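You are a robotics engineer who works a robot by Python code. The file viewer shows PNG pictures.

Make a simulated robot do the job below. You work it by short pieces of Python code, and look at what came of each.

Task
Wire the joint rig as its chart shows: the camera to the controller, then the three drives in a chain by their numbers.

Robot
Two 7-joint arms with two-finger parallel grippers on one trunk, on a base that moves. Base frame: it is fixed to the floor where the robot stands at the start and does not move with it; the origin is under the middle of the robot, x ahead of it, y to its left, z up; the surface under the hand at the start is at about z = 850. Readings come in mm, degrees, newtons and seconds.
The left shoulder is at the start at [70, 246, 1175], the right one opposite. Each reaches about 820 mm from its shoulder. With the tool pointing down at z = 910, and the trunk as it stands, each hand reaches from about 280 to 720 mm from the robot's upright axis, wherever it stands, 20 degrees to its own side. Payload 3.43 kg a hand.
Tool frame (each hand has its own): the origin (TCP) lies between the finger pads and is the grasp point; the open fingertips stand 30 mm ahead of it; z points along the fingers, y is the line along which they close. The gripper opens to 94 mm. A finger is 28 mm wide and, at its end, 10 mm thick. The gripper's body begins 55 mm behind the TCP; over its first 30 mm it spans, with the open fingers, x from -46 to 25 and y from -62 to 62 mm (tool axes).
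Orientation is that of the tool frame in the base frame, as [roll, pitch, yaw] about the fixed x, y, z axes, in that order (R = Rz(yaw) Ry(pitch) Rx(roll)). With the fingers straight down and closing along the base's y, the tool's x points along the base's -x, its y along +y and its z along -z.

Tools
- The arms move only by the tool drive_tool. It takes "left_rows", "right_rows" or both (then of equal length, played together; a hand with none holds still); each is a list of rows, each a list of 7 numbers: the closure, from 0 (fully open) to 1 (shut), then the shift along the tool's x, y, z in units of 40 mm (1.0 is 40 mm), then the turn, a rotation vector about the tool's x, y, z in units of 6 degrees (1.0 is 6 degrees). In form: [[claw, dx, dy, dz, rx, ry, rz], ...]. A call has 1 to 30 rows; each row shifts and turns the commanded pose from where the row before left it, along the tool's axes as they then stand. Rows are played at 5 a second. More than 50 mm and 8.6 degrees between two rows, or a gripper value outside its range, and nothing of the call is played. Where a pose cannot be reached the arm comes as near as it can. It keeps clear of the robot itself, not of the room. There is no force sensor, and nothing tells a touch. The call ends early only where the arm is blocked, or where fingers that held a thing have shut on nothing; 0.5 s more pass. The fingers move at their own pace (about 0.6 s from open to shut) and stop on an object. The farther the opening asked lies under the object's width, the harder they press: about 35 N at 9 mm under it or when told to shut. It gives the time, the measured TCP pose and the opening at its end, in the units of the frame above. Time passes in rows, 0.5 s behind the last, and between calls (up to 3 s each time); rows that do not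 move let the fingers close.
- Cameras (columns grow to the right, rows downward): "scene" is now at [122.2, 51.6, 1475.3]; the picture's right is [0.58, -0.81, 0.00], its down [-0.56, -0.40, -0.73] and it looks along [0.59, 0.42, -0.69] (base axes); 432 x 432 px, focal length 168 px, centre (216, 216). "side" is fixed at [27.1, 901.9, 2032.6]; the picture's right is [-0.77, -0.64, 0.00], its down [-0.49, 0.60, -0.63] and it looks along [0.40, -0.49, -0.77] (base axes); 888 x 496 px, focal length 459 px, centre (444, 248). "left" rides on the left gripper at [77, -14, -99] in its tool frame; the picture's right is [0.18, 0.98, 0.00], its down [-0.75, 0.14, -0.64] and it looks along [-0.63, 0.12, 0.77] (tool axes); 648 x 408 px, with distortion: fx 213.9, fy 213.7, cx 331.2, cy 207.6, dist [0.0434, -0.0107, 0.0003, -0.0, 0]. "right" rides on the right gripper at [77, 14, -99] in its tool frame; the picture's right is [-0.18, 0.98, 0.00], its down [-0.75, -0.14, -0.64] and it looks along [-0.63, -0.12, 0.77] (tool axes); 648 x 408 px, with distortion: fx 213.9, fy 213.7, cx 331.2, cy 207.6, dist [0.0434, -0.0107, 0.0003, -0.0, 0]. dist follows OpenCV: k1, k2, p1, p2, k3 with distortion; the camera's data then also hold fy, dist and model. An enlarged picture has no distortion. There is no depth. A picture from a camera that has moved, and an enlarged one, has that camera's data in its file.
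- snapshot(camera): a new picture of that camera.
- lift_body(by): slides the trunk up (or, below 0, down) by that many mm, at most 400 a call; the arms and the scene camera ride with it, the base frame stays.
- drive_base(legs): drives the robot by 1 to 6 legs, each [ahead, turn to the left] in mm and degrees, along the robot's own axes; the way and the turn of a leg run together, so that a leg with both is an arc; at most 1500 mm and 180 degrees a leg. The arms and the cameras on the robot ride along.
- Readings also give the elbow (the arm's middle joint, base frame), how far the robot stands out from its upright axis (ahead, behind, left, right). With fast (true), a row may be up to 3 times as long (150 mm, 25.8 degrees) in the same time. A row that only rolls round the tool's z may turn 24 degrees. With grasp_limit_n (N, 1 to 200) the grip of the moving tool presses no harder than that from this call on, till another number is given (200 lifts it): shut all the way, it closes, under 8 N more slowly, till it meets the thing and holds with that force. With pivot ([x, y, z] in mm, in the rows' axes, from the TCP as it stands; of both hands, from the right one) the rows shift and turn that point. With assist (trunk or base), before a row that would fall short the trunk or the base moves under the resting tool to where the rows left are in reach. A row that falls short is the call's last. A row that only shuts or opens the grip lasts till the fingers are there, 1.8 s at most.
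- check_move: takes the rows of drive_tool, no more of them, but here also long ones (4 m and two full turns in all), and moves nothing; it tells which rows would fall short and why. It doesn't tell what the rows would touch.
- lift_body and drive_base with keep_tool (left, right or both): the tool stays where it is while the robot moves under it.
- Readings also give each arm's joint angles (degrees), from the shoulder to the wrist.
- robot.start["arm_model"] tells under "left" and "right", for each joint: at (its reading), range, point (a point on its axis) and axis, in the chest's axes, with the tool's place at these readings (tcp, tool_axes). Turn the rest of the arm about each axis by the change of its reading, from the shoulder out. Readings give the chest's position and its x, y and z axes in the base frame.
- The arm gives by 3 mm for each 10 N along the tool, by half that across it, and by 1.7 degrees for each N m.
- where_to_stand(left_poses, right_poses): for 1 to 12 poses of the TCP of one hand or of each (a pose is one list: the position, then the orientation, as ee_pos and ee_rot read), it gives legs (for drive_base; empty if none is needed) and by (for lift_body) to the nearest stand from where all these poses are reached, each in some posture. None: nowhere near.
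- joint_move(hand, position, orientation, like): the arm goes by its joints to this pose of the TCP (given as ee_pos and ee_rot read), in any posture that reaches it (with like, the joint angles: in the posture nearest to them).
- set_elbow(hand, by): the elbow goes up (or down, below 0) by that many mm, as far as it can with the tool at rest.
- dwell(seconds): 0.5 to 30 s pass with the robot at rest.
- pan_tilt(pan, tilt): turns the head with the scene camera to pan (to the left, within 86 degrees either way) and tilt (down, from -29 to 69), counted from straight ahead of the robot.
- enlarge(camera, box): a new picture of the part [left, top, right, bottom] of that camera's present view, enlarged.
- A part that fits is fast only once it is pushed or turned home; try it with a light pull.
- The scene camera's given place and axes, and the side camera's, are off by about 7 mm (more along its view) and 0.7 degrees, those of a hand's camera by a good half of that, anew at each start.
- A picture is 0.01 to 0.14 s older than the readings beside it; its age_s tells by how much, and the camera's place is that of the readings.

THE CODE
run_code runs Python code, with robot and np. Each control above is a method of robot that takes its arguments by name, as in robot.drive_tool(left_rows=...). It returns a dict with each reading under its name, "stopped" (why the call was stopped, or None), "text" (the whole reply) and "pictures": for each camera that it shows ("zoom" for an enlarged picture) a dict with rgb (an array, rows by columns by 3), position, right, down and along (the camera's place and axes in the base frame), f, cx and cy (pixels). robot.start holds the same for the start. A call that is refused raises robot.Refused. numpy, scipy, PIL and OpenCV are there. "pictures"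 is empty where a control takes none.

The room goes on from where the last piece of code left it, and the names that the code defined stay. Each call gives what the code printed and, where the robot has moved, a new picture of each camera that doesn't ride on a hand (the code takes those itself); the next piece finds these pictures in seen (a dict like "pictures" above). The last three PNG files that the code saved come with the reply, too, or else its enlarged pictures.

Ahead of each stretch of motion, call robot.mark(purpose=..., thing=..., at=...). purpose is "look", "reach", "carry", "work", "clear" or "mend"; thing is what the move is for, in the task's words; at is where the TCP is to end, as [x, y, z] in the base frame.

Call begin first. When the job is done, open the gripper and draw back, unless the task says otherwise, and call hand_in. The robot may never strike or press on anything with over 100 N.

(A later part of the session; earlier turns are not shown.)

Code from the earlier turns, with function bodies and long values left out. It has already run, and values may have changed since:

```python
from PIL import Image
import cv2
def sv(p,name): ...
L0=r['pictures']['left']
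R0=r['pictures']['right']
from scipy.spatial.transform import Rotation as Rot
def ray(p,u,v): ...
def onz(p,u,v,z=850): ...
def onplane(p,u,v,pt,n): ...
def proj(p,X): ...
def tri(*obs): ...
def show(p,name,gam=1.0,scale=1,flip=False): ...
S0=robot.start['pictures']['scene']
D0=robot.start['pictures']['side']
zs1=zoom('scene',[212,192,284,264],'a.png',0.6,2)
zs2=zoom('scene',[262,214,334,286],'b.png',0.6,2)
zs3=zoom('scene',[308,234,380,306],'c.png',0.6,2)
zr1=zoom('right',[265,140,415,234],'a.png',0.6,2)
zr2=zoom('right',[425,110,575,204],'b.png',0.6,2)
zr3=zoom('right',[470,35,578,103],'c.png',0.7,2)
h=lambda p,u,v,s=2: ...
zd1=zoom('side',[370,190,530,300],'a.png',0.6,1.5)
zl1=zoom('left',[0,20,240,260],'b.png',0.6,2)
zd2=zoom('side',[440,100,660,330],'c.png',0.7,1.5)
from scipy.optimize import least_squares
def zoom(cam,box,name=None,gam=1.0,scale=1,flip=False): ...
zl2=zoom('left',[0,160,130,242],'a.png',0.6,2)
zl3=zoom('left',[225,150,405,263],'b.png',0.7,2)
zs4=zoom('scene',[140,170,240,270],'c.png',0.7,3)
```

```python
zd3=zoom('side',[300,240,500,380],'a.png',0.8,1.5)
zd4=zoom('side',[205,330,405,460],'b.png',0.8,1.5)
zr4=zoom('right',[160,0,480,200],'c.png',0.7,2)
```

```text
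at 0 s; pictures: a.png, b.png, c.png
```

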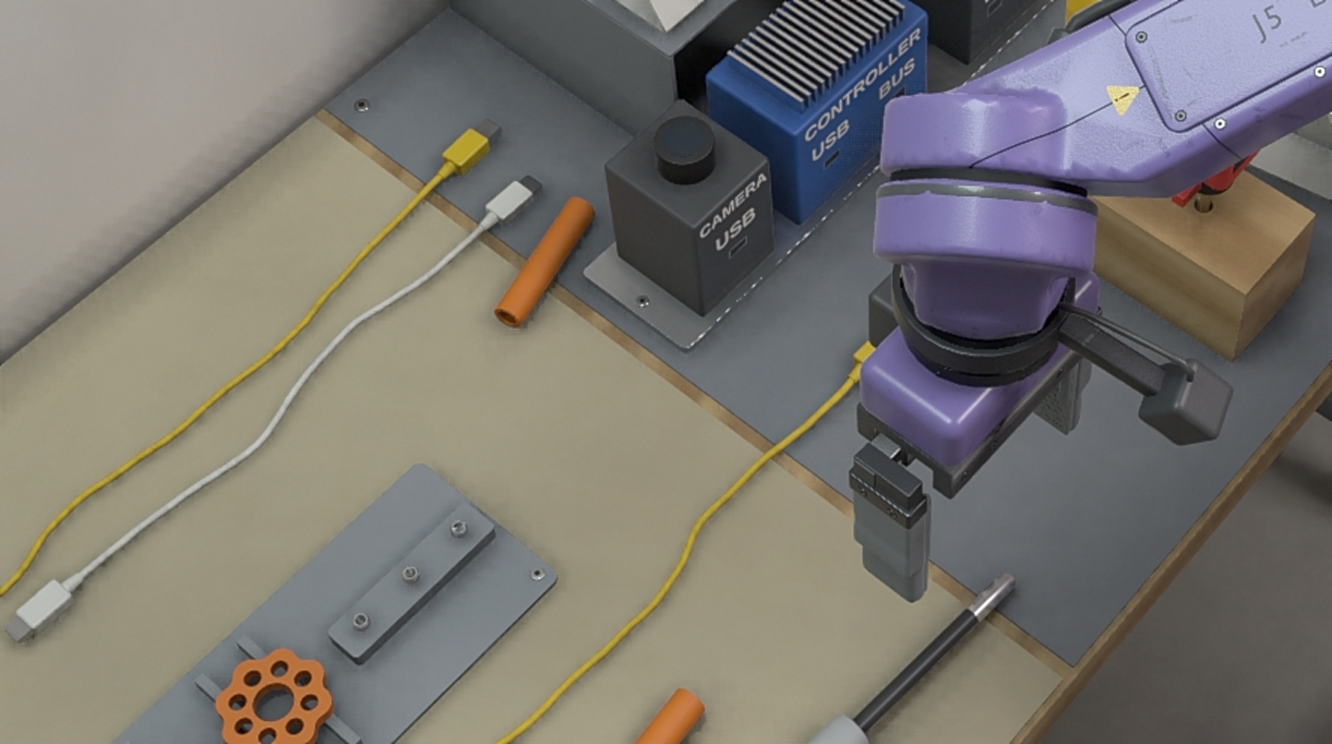

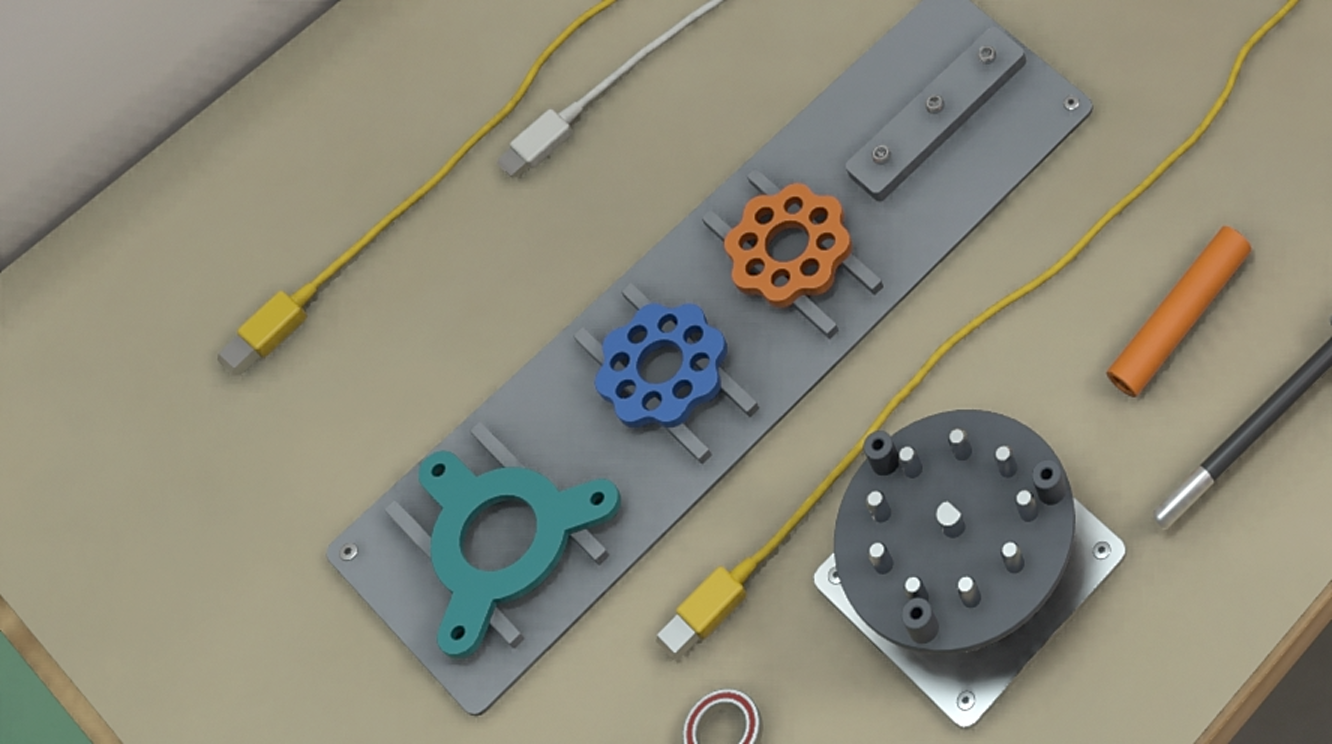

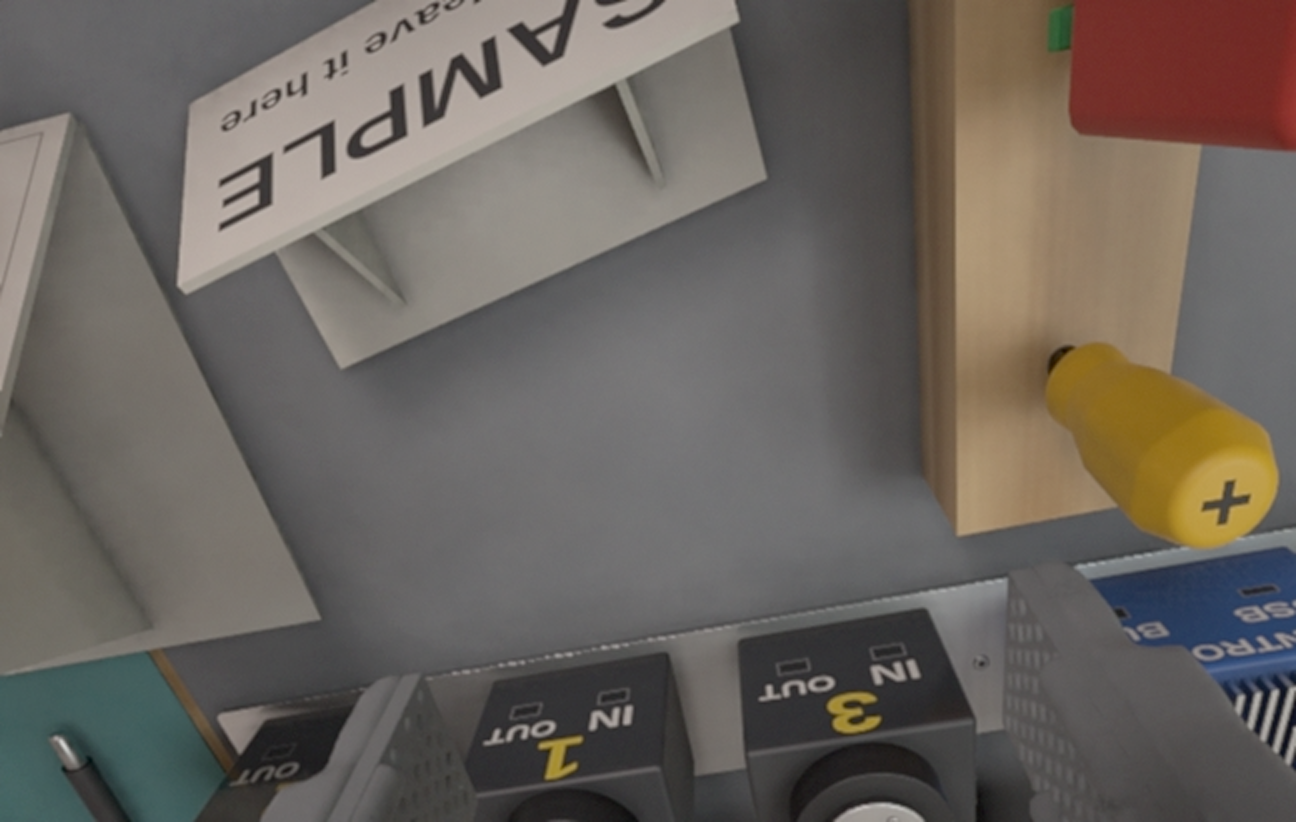

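```python
OBS={}
def add(n,p,u,v,s=2):
    OBS.setdefault(n,[]).append((p,(u+0.5)/s-0.5+0.5,(v+0.5)/s-0.5+0.5))
def addm(p,s,**kw):
    for n,(u,v) in kw.items(): add(n,p,u,v,s)
addm(zs1,2,cam=(168,362),usb=(345,450),ytop=(510,476),scr2=(618,574),camtop=(223,178),tscr=(380,70),rtop=(353,607),d3in=(728,640))
addm(zs2,2,d3in=(128,375),d3out=(245,433),d1in=(494,556),d1out=(631,623))
addm(zs3,2,d2in=(372,529),d2out=(534,610),d1out=(79,384))
addm(zr1,2,d3in=(985,188),d3out=(785,220),d1in=(408,283),d1out=(224,314),scr2=(1181,212))
addm(zr2,2,cam=(871,238),usb=(412,314),ytop=(342,125),camtop=(1070,593))
addm(zr4,2,d2out=(279,751))
addm(zd1,1.5,cam=(419,653),usb=(539,541),d3in=(746,346),d3out=(799,296),d1in=(899,201),d1out=(948,154),ytop=(875,314),scr1=(297,720),camtop=(350,514))
addm(zd3,1.5,tscr=(362,105),scr1=(643,301),pscr=(537,574),p1=(459,527),p2=(410,573),p3=(361,620),tcorner=(1074,667))
addm(zl2,2,d1out=(252,317),d1in=(501,350),d3in=(1209,443),ytop=(453,613))
addm(zl3,2,scr1=(326,523),pscr=(836,421),p1=(843,553),p2=(944,566),p3=(1044,579))
addm(zl1,2,tcorner=(970,158))
addm(zs4,3,pscr=(642,595),p1=(688,498),p2=(627,467),p3=(568,438),tcorner=(448,1222))
CAMS=['scene','side','left','right']
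CORR={c:np.zeros(6) for c in CAMS}
def fix(p,c=None):
    c=CORR[p['cam']] if c is None else c
    M=np.stack([p['right'],p['down'],p['along']],1)
    q=dict(p); q['position']=np.array(p['position'])+M@c[:3]
    M2=M@Rot.from_rotvec(np.radians(c[3:6])).as_matrix()
    q['right'],q['down'],q['along']=M2.T
    return q
SIG={'scene':[4,4,7,.5,.5,.5],'side':[4,4,7,.5,.5,.5],'left':[2.3,2.3,4,.3,.3,.3],'right':[2.3,2.3,4,.3,.3,.3]}
def BA(extra=None):
    names=[n for n in OBS if len({id(o[0]) for o in OBS[n]})>=2 and len({tuple(np.round(o[0]['position'])) for o in OBS[n]})>=2]
    X0=np.concatenate([CORR[c] for c in CAMS]+[tri(*[(fix(p),u,v) for p,u,v in OBS[n]])[0] for n in names])
    def res(x,det=False):
        C={c:x[6*i:6*i+6] for i,c in enumerate(CAMS)}; P={n:x[24+3*i:27+3*i] for i,n in enumerate(names)}
        r=[C[c]/np.array(SIG[c]) for c in CAMS]; cache={}
        for n in names:
            for p,u,v in OBS[n]:
                if id(p) not in cache: cache[id(p)]=fix(p,C[p['cam']])
                e=proj(cache[id(p)],P[n])[0]-[u,v]
                if det and np.linalg.norm(e)>1.0: print('  res',n,p['cam'],e)
                r.append(e/0.5)
        if extra: r.append(extra(P,C))
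        return np.concatenate(r)
    s=least_squares(res,X0); res(s.x,True)
    cov=np.linalg.inv(s.jac.T@s.jac); sd=np.sqrt(np.diag(cov))
    for i,c in enumerate(CAMS): CORR[c]=s.x[6*i:6*i+6]; print(c,CORR[c],sd[6*i:6*i+6])
    P={n:s.x[24+3*i:27+3*i] for i,n in enumerate(names)}
    for i,n in enumerate(names): print(n,P[n],sd[24+3*i:27+3*i])
    return P
P=BA()
```

```text
scene [-2.92 -0.05  3.8   0.02 -0.36  0.23] [2.12 1.96 2.69 0.17 0.17 0.15]
side [-0.35 -0.1   3.49  0.44 -0.18 -0.06] [2.99 2.86 5.31 0.15 0.15 0.17]
left [ 0.97  0.46 -1.31  0.01  0.41 -0.05] [1.78 1.58 2.48 0.17 0.16 0.16]
right [-1.74  0.32  1.14 -0.08 -0.36  0.  ] [1.85 1.67 2.68 0.17 0.17 0.16]
cam [607.78 349.85 896.5 ] [3.02 2.12 3.44]
usb [608.02 268.3  895.75] [3.01 2.07 3.45]
ytop [ 500.23  170.46 1045.31] [2.46 1.84 2.78]
scr2 [643.28 164.48 858.97] [3.55 2.28 4.3 ]
camtop [642.83 349.54 967.42] [3.04 2.07 3.16]
tscr [879.63 397.18 852.21] [4.37 2.62 4.08]
d3in [608.26 114.82 894.79] [3.06 2.21 3.57]
d3out [608.32  72.87 894.35] [3.12 2.31 3.67]
d1in [608.44  -9.65 894.29] [3.2  2.58 3.79]
d1out [608.65 -51.62 894.01] [3.26 2.76 3.87]
d2out [ 609.17 -176.39  892.43] [3.46 3.38 4.09]
scr1 [644.69 393.82 857.43] [3.32 2.29 3.83]
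pscr [568.66 554.66 856.59] [3.06 2.58 3.66]
p1 [612.79 566.21 871.58] [3.2  2.64 3.63]
p2 [613.11 601.2  871.17] [3.23 2.76 3.64]
p3 [612.7  635.93 871.47] [3.25 2.88 3.65]
tcorner [318.96 412.87 850.3 ] [2.42 2.12 3.47]
at 0 s; pictures: none, as the robot has not moved
```

```python
def H(p,u,v,s): return (fix(p),(u+.5)/s,(v+.5)/s)
def Z(p,u,v,s,z): return onz(*H(p,u,v,s),z)
def FX(p,u,v,s,x=608.3): return onplane(*H(p,u,v,s),[x,0,0],[1,0,0])
print('d2in',FX(zs3,372,529,2),'bus left end',FX(zr2,130,362,2), FX(zd1,625,456,1.5))
print('block bottom corners',Z(zl1,497,168,2,850),Z(zl1,604,530,2,850),Z(zl1,315,136,2,850))
print('block top corner',tri(H(zl1,380,197,2),H(zd3,1246,293,1.5)),tri(H(zl1,164,157,2),H(zd3,1315,213,1.5)),tri(H(zr4,958,536,2),H(zs1,606,677,2)))
print('holes',tri(H(zl1,338,324,2),H(zd3,1204,204,1.5)))
zs5=zoom('scene',[210,220,432,420],'a.png',0.7,3)
print('cam box top corners',FX(zs1,108,238,2),FX(zs1,243,298,2),'ctrl',FX(zs1,293,323,2),FX(zs1,590,462,2),'d3',FX(zs2,105,232,2),FX(zs2,368,355,2))
print('drive top',tri(H(zs2,292,171,2),H(zr1,957,597,2),H(zd1,720,160,1.5)))
print('chart bl',tri(H(zs1,417,150,2),H(zd1,326,375,1.5)))
def leadlen(pts): pts=np.array(pts); return np.linalg.norm(np.diff(pts,axis=0),axis=1).sum()
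W=[Z(zd3,u,v,1.5,855) for u,v in [(537,180),(522,190),(494,215),(430,275),(352,326),(295,390),(255,447),(150,520),(62,592),(25,620),(12,636)]]
print('white',np.array(W),leadlen(W))
Y=[Z(zd3,u,v,1.5,855) for u,v in [(495,123),(480,137),(452,163),(370,247),(305,323),(170,437),(75,503),(20,575)]]+[Z(zd4,u,v,1.5,855) for u,v in [(292,304),(250,343),(226,364)]]
print('yellow back',np.array(Y),leadlen(Y))
Y2=[Z(zs4,u,v,3,855) for u,v in [(1067,950),(1035,932),(975,900),(830,812),(715,745),(600,712),(430,607),(355,535)]]+[Z(zd4,u,v,1.5,855) for u,v in [(870,435),(735,578),(690,622),(666,647)]]
print('yellow front',np.array(Y2),leadlen(Y2))
print('plug top',np.array([Z(zr3,u,v,2,860) for u,v in [(548,382),(768,340),(728,476),(512,518)]]))
print('plug tip',np.array([Z(zr3,u,v,2,858) for u,v in [(441,419),(538,399),(507,506),(413,524)]]))
zr5=zoom('right',[0,0,260,290],'b.png',0.7,2)
zd5=zoom('side',[480,60,680,220],'c.png',0.7,1.5)
```

```text
d2in [ 608.3  -134.05  893.87] bus left end [608.3  215.5  895.97] [608.3 205.9 897.3]
block bottom corners [362.14 208.21 850.  ] [551.39 208.28 850.  ] [364.05 135.48 850.  ]
block top corner (array([366.08, 197.78, 905.42]), [0.03, 0.03]) (array([363.63, 134.92, 915.68]), [0.16, 0.16]) (array([553.34, 140.24, 914.83]), [0.39, 0.39])
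holes (array([414.7 , 171.76, 918.72]), [0.42, 0.42])
cam box top corners [608.3  379.45 946.98] [608.3  317.97 948.53] ctrl [608.3  296.15 947.7 ] [608.3  177.12 947.57] d3 [608.3  137.28 956.38] [608.3   49.68 955.84]
drive top (array([643.5 ,  93.53, 982.6 ]), [0.15, 0.37, 0.22])
chart bl (array([705.63, 297.95, 965.18]), [0.87, 0.87])
white [[754.26 370.13 855.  ]
 [755.87 381.11 855.  ]
 [755.52 404.64 855.  ]
 [753.28 458.43 855.  ]
 [761.83 511.19 855.  ]
 [754.52 560.44 855.  ]
 [743.69 598.93 855.  ]
 [752.67 664.86 855.  ]
 [754.84 721.94 855.  ]
 [756.78 744.44 855.  ]
 [754.6  754.42 855.  ]] 388.1487398681328
yellow back [[804.81 355.86 855.  ]
 [804.07 369.23 855.  ]
 [802.77 393.8  855.  ]
 [794.9  467.22 855.  ]
 [784.08 526.99 855.  ]
 [784.75 624.76 855.  ]
 [792.14 684.2  855.  ]
 [780.01 729.97 855.  ]
 [775.93 860.33 855.  ]
 [774.7  883.86 855.  ]
 [774.55 896.74 855.  ]] 544.4697988232424
yellow front [[519.69 309.93 855.  ]
 [519.69 323.64 855.  ]
 [519.05 349.44 855.  ]
 [521.52 418.11 855.  ]
 [522.52 475.57 855.  ]
 [509.82 523.89 855.  ]
 [513.3  622.11 855.  ]
 [526.17 680.99 855.  ]
 [521.2  729.53 855.  ]
 [519.23 810.06 855.  ]
 [519.8  834.7  855.  ]
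 [519.6  848.05 855.  ]] 541.5607854946555
plug top [[510.33 323.75 860.  ]
 [510.63 348.94 860.  ]
 [525.61 349.62 860.  ]
 [525.54 324.21 860.  ]]
plug tip [[512.63 313.16 858.  ]
 [512.59 324.46 858.  ]
 [524.56 324.47 858.  ]
 [524.48 313.22 858.  ]]
at 0 s; pictures: a.png, b.png, c.png
```

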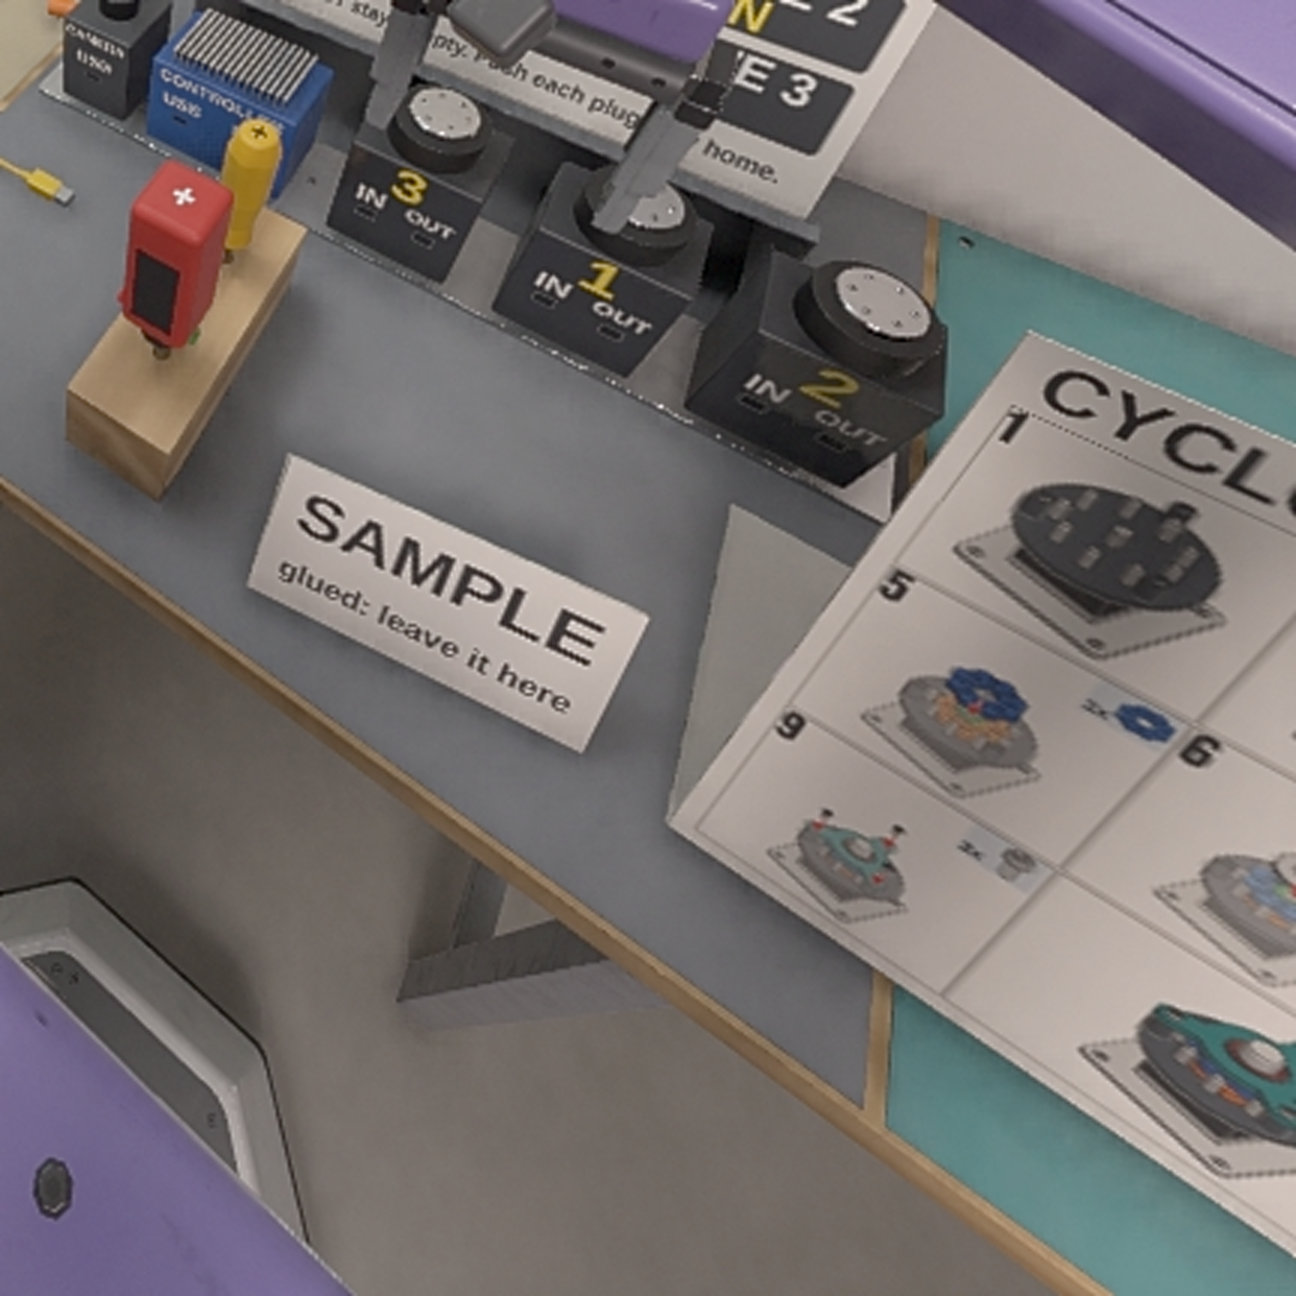

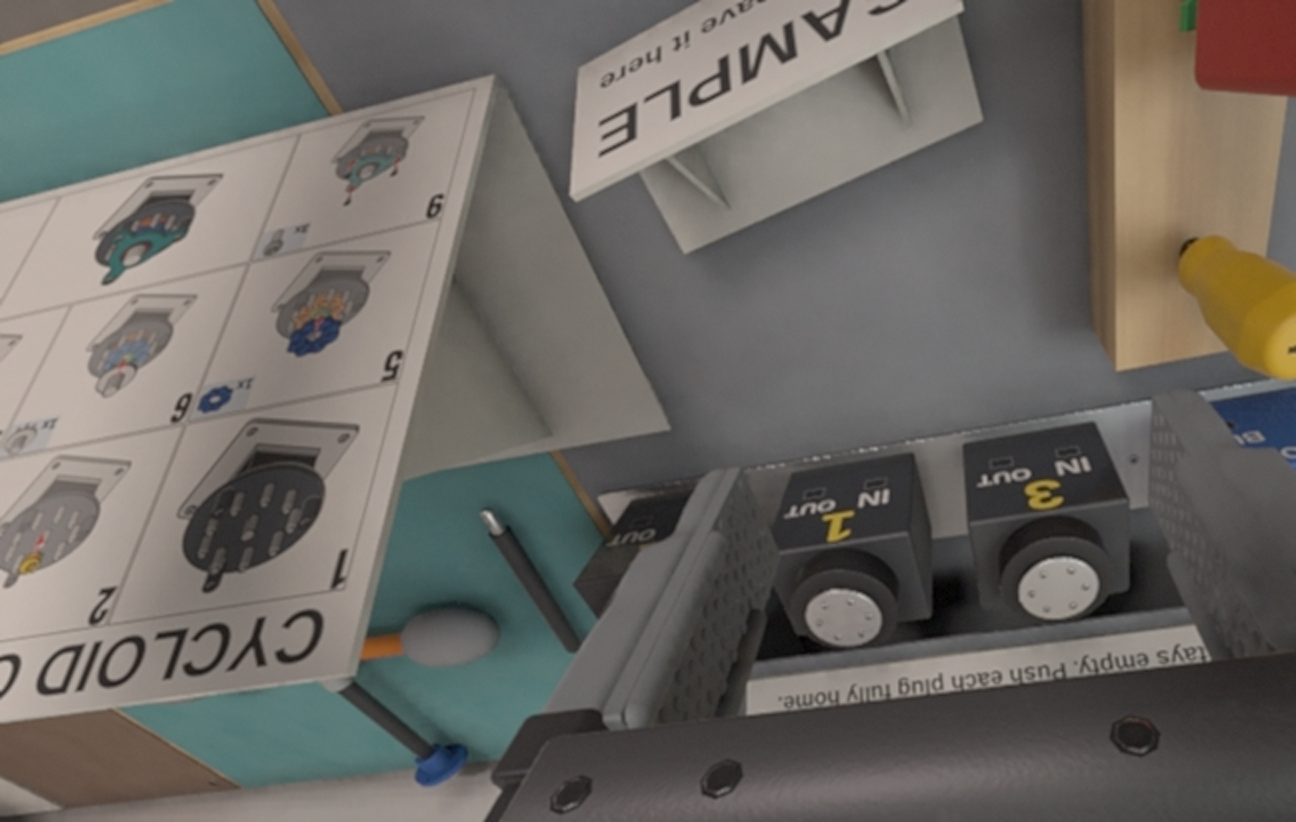

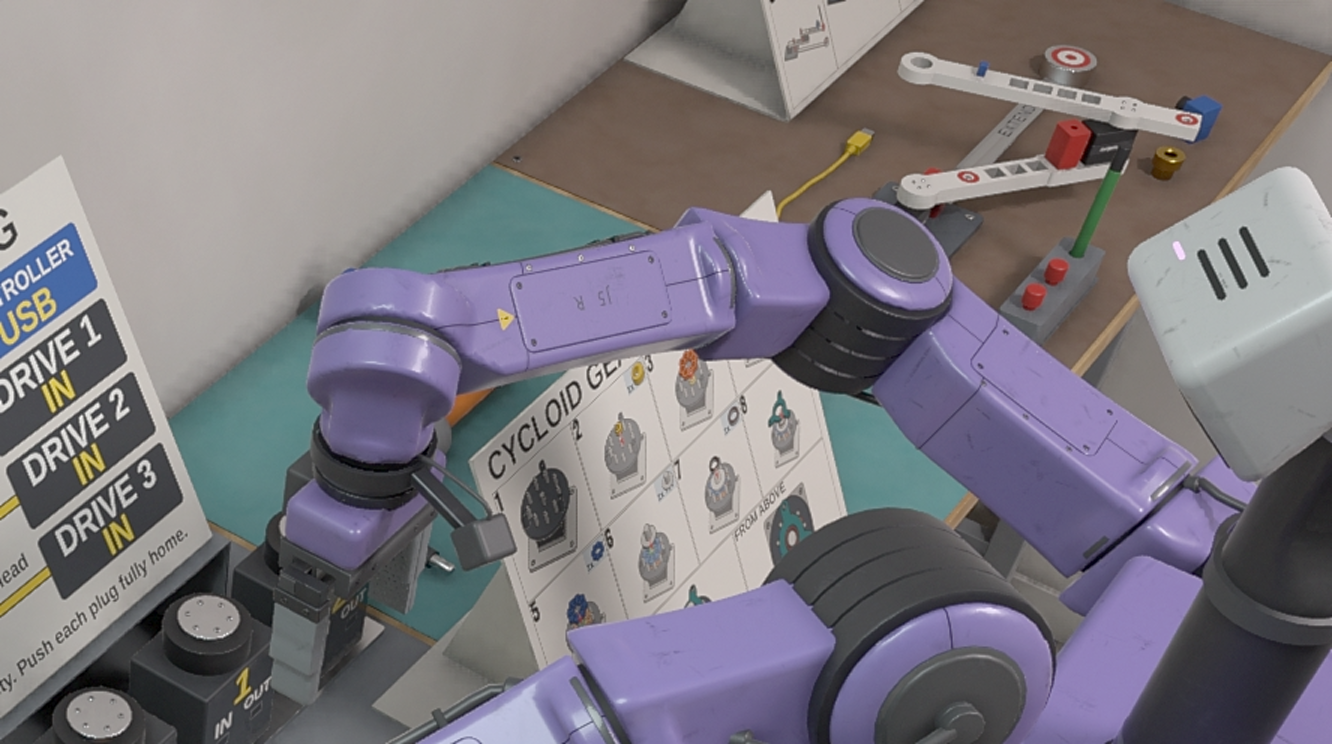

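```python
print('poster TL',tri(H(zs5,1030,332,3),H(zd5,470,459,1.5),H(zr5,355,678,2)))
print('poster BL',Z(zs5,668,822,3,852),Z(zr5,492,76,2,852),'base back',Z(zs5,731,505,3,852),Z(zr5,668,430,2,852))
TL=tri(H(zs5,1030,332,3),H(zd5,470,459,1.5),H(zr5,355,678,2))[0]
print('poster TR',Z(zd5,769,191,1.5,TL[2]),'rib foot',Z(zr5,552,436,2,852))
print('sample top R',tri(H(zs5,650,617,3),H(zr5,572,196,2)),'bottom',Z(zs5,583,753,3,851),Z(zs5,248,584,3,851),Z(zr5,688,253,2,851),Z(zr5,983,123,2,851))
print('far plug',Z(zd5,858,143,1.5,856),Z(zd5,870,131,1.5,856),Z(zd5,780,210,1.5,852))
for z in (915,920): print(z,Z(zs5,67,390,3,z),Z(zs5,167,452,3,z),Z(zs5,306,229,3,z),Z(zl1,380,197,2,z),Z(zl1,535,600,2,z),Z(zl1,164,157,2,z),Z(zr4,958,536,2,z))
print('block bottom',Z(zs5,68,440,3,850),Z(zs5,159,498,3,850),Z(zr4,922,478,2,850))
print('red top',onplane(*H(zs1,353,607,2),[415,0,0],[1,0,0]))
print('chart TL',tri((fix(S0),272,138),H(zd2,28,187,1.5)),'TR',Z(zd2,347,-8,1.5,1250),'BR',tri(H(zs5,806,217,3),H(zd2,447,241,1.5)))
zg1=zoom('scene',[262,125,382,255],'a.png',0.6,3)
zg2=zoom('side',[415,245,535,360],'b.png',0.6,1.5)
zg3=zoom('scene',[90,125,190,230],'c.png',0.6,3)
```

```text
poster TL (array([ 524.85, -149.43, 1111.7 ]), [0.72, 0.83, 1.0])
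poster BL [ 374.62 -146.57  852.  ] [ 372.9  -148.79  852.  ] base back [ 562.75 -146.8   852.  ] [ 565.14 -149.03  852.  ]
poster TR [ 519.76 -566.41 1111.7 ] rib foot [ 554.32 -230.44  852.  ]
sample top R (array([423.28, -96.88, 932.21]), [0.25, 0.25]) bottom [ 380.13 -105.33  851.  ] [351.97  72.93 851.  ] [464.91 -88.08 851.  ] [436.93  87.22 851.  ]
far plug [  627.86 -1109.04   856.  ] [  628.42 -1137.12   856.  ] [ 635.07 -958.31  852.  ]
915 [361.99 208.15 915.  ] [364.18 140.35 915.  ] [553.52 140.28 915.  ] [363.01 205.55 915.  ] [555.73 204.6  915.  ] [363.68 134.25 915.  ] [553.4  140.59 915.  ]
920 [359.84 206.78 920.  ] [362.01 139.59 920.  ] [549.66 139.52 920.  ] [361.39 209.6  920.  ] [551.13 208.67 920.  ] [362.05 139.41 920.  ] [551.24 139.47 920.  ]
block bottom [362.04 206.18 850.  ] [364.52 139.84 850.  ] [552.49 139.74 850.  ]
red top [ 415.    175.75 1072.3 ]
chart TL (array([ 857.13,  295.91, 1223.58]), [0.97, 0.97]) TR [ 807.85  -71.02 1250.  ] BR (array([ 704.61, -119.51,  966.43]), [1.07, 1.07])
at 0 s; pictures: a.png, b.png, c.png
```

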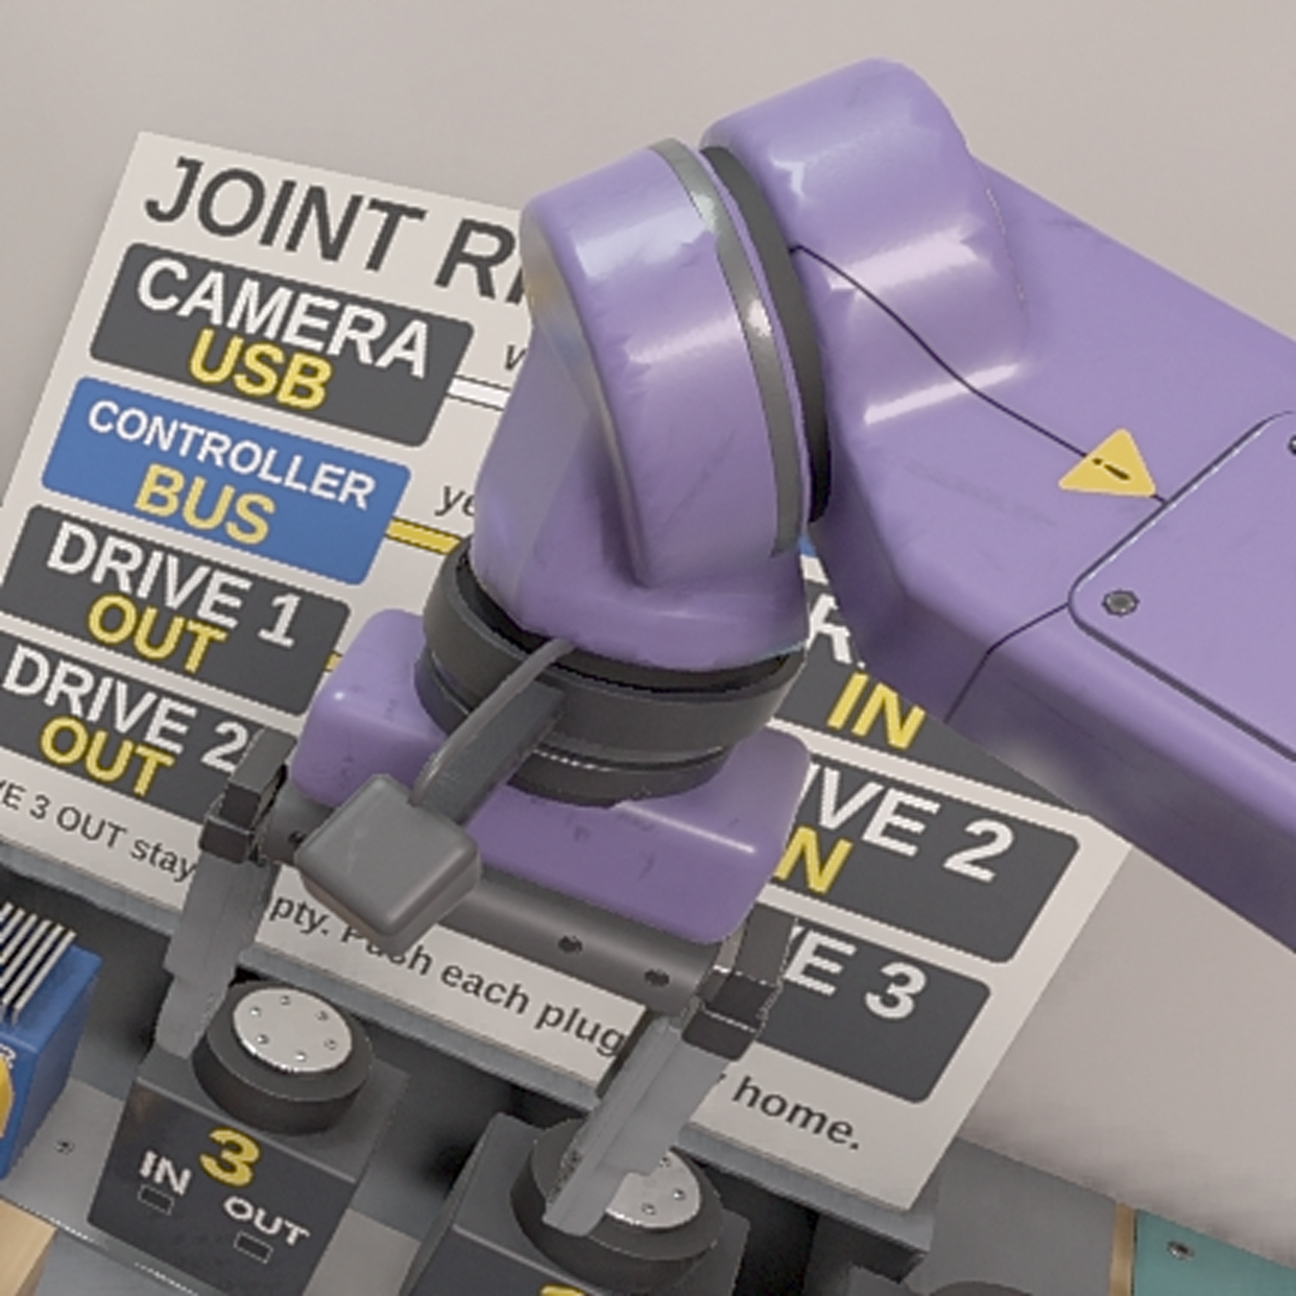

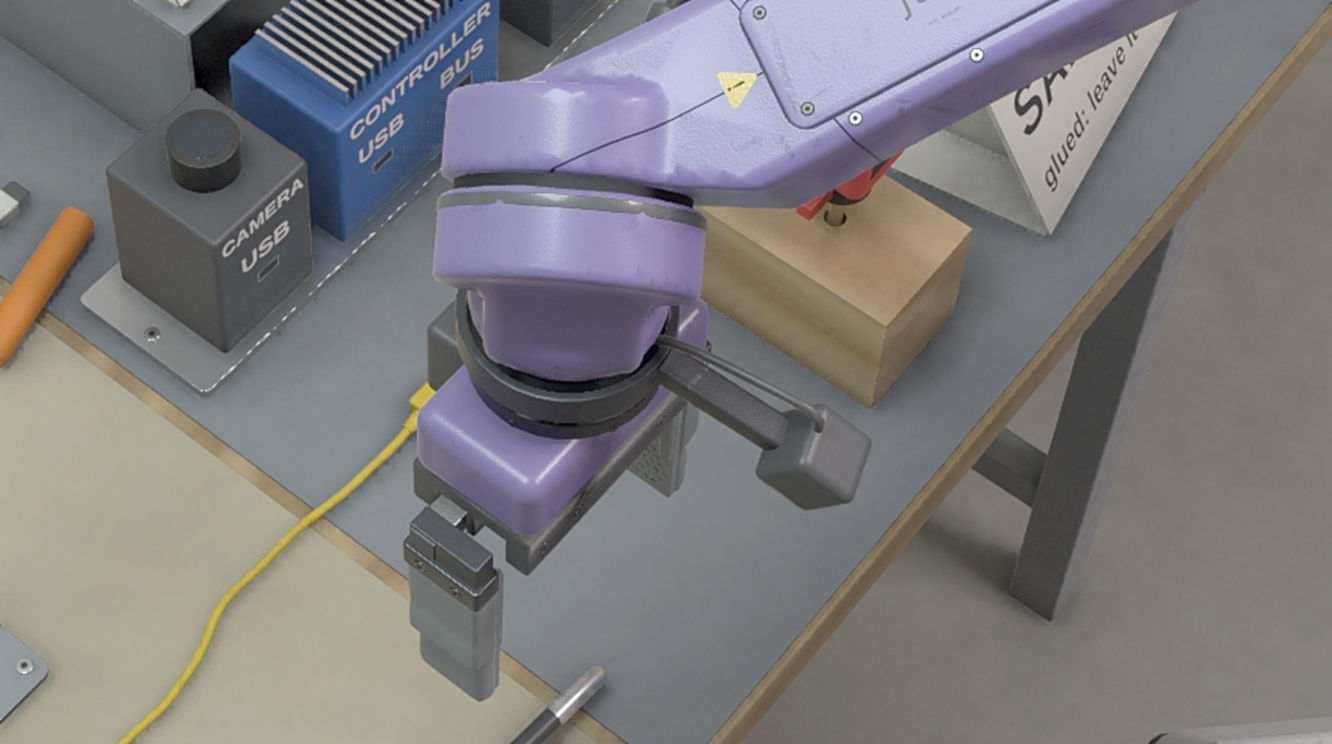

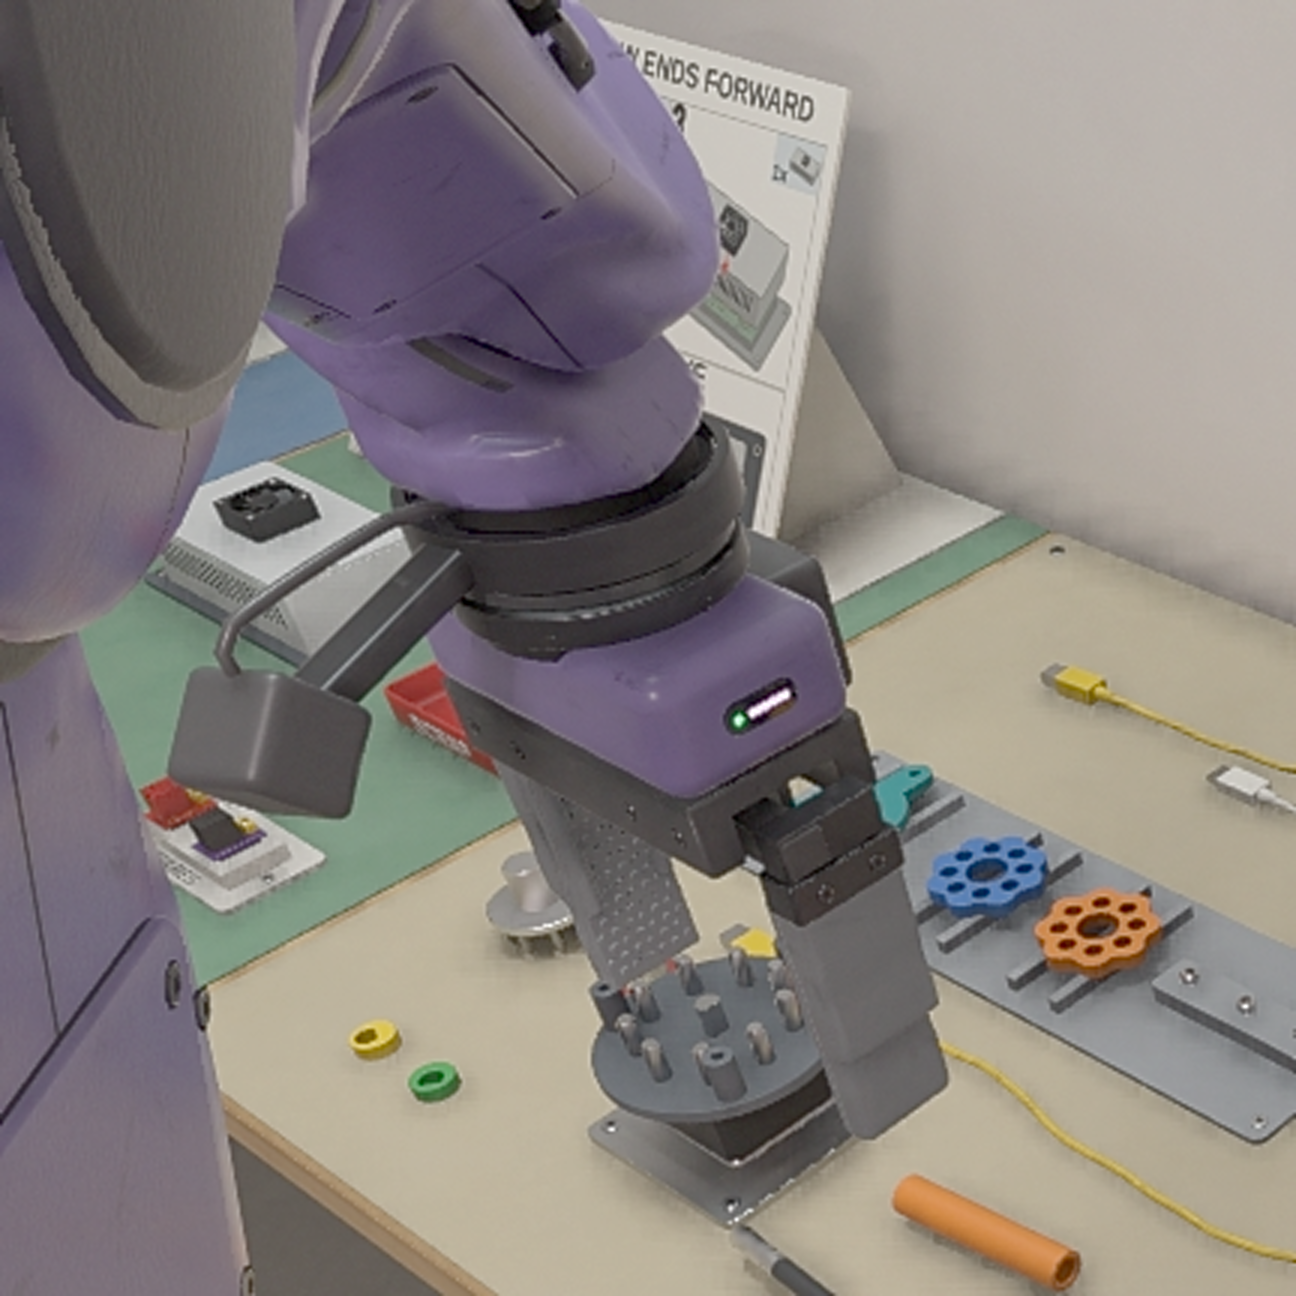

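```python
ST=robot.start
print({k:v for k,v in ST.items() if k not in('pictures','text','arm_model')})
AM=ST['arm_model']
def rpy(r): return Rot.from_euler('xyz',r,degrees=True).as_matrix()
def pose(st,hd): return np.array(st[hd+'_ee_pos'],float),rpy(st[hd+'_ee_rot'])
def boxedges(lo,hi):
    c=np.array([[x,y,z] for x in (lo[0],hi[0]) for y in (lo[1],hi[1]) for z in (lo[2],hi[2])],float)
    return [(c[i],c[j]) for i in range(8) for j in range(i) if bin(i^j).count('1')==1]
def circ(r,z,n=20):
    q=[np.array([r*np.cos(a),r*np.sin(a),z]) for a in np.linspace(0,2*np.pi,n+1)]
    return list(zip(q[:-1],q[1:]))
def overlay(p,segs,name,scale=2,gam=.7,col=(0,255,0),flip=False):
    im=cv2.resize((255*(p['rgb']/255.)**gam).astype(np.uint8),None,fx=scale,fy=scale,interpolation=cv2.INTER_CUBIC)
    q=fix(p)
    for a,b in segs:
        if min((a-q['position'])@q['along'],(b-q['position'])@q['along'])<10: continue
        uv=np.clip((proj(q,[a,b])*scale-.5)*16,-1e6,1e6).round().astype(int)
        cv2.line(im,tuple(map(int,uv[0])),tuple(map(int,uv[1])),col,1,cv2.LINE_AA,4)
    if flip: im=im[::-1,::-1]
    Image.fromarray(im).save(name)
def gsegs(hd,w,X,R):
    s=1 if hd=='right' else -1
    E=boxedges([-14,w/2,-40],[14,w/2+10,30])+boxedges([-14,-w/2-10,-40],[14,-w/2,30])+boxedges([-25,-50,-108],[25,50,-55])+boxedges([-46,-25,-108],[-25,25,-72])+circ(38,-135)+circ(38,-120)
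    E+=boxedges([67,s*15-16,-126],[103,s*15+16,-90])
    return [(X+R@a,X+R@b) for a,b in E]
segs=gsegs('left',94,*pose(ST,'left'))+gsegs('right',94,*pose(ST,'right'))
overlay(zg1,segs,'a.png',3);overlay(zg2,segs,'b.png',1.5);overlay(zg3,segs,'c.png',3)
```

```text
{'stopped': None, 'time': 0.0, 'left_ee_pos': [335.7, 481.1, 1136.8], 'left_ee_rot': [179.9, 0.1, 180.0], 'left_gripper_width': 93.8, 'left_joint angles': [167.9, -7.4, -48.8, 115.2, 36.4, -74.1, -34.3], 'left_elbow': [149.1, 231.0, 1455.1], 'right_ee_pos': [485.9, 53.1, 1147.8], 'right_ee_rot': [180.0, -0.2, 180.0], 'right_gripper_width': 94.1, 'right_joint angles': [109.6, 5.6, 92.2, 73.0, 64.8, 123.5, -153.5], 'right_elbow': [342.6, -246.4, 1272.0], 'trunk travel left (down, up)': [-755.0, 85.0], 'robot x, y, heading': [-1.9, 2.8, 0.0], 'stands out': [542.0, 272.0, 544.0, 312.0], 'chest position': [0.3, -0.1, 1175.2], 'chest axes': [[1.0, 0.0, -0.0001], [0.0, 1.0, -0.0001], [0.0001, 0.0001, 1.0]], 'head pan, tilt': [35.5, 43.4]}
at 0 s; pictures: a.png, b.png, c.png
```

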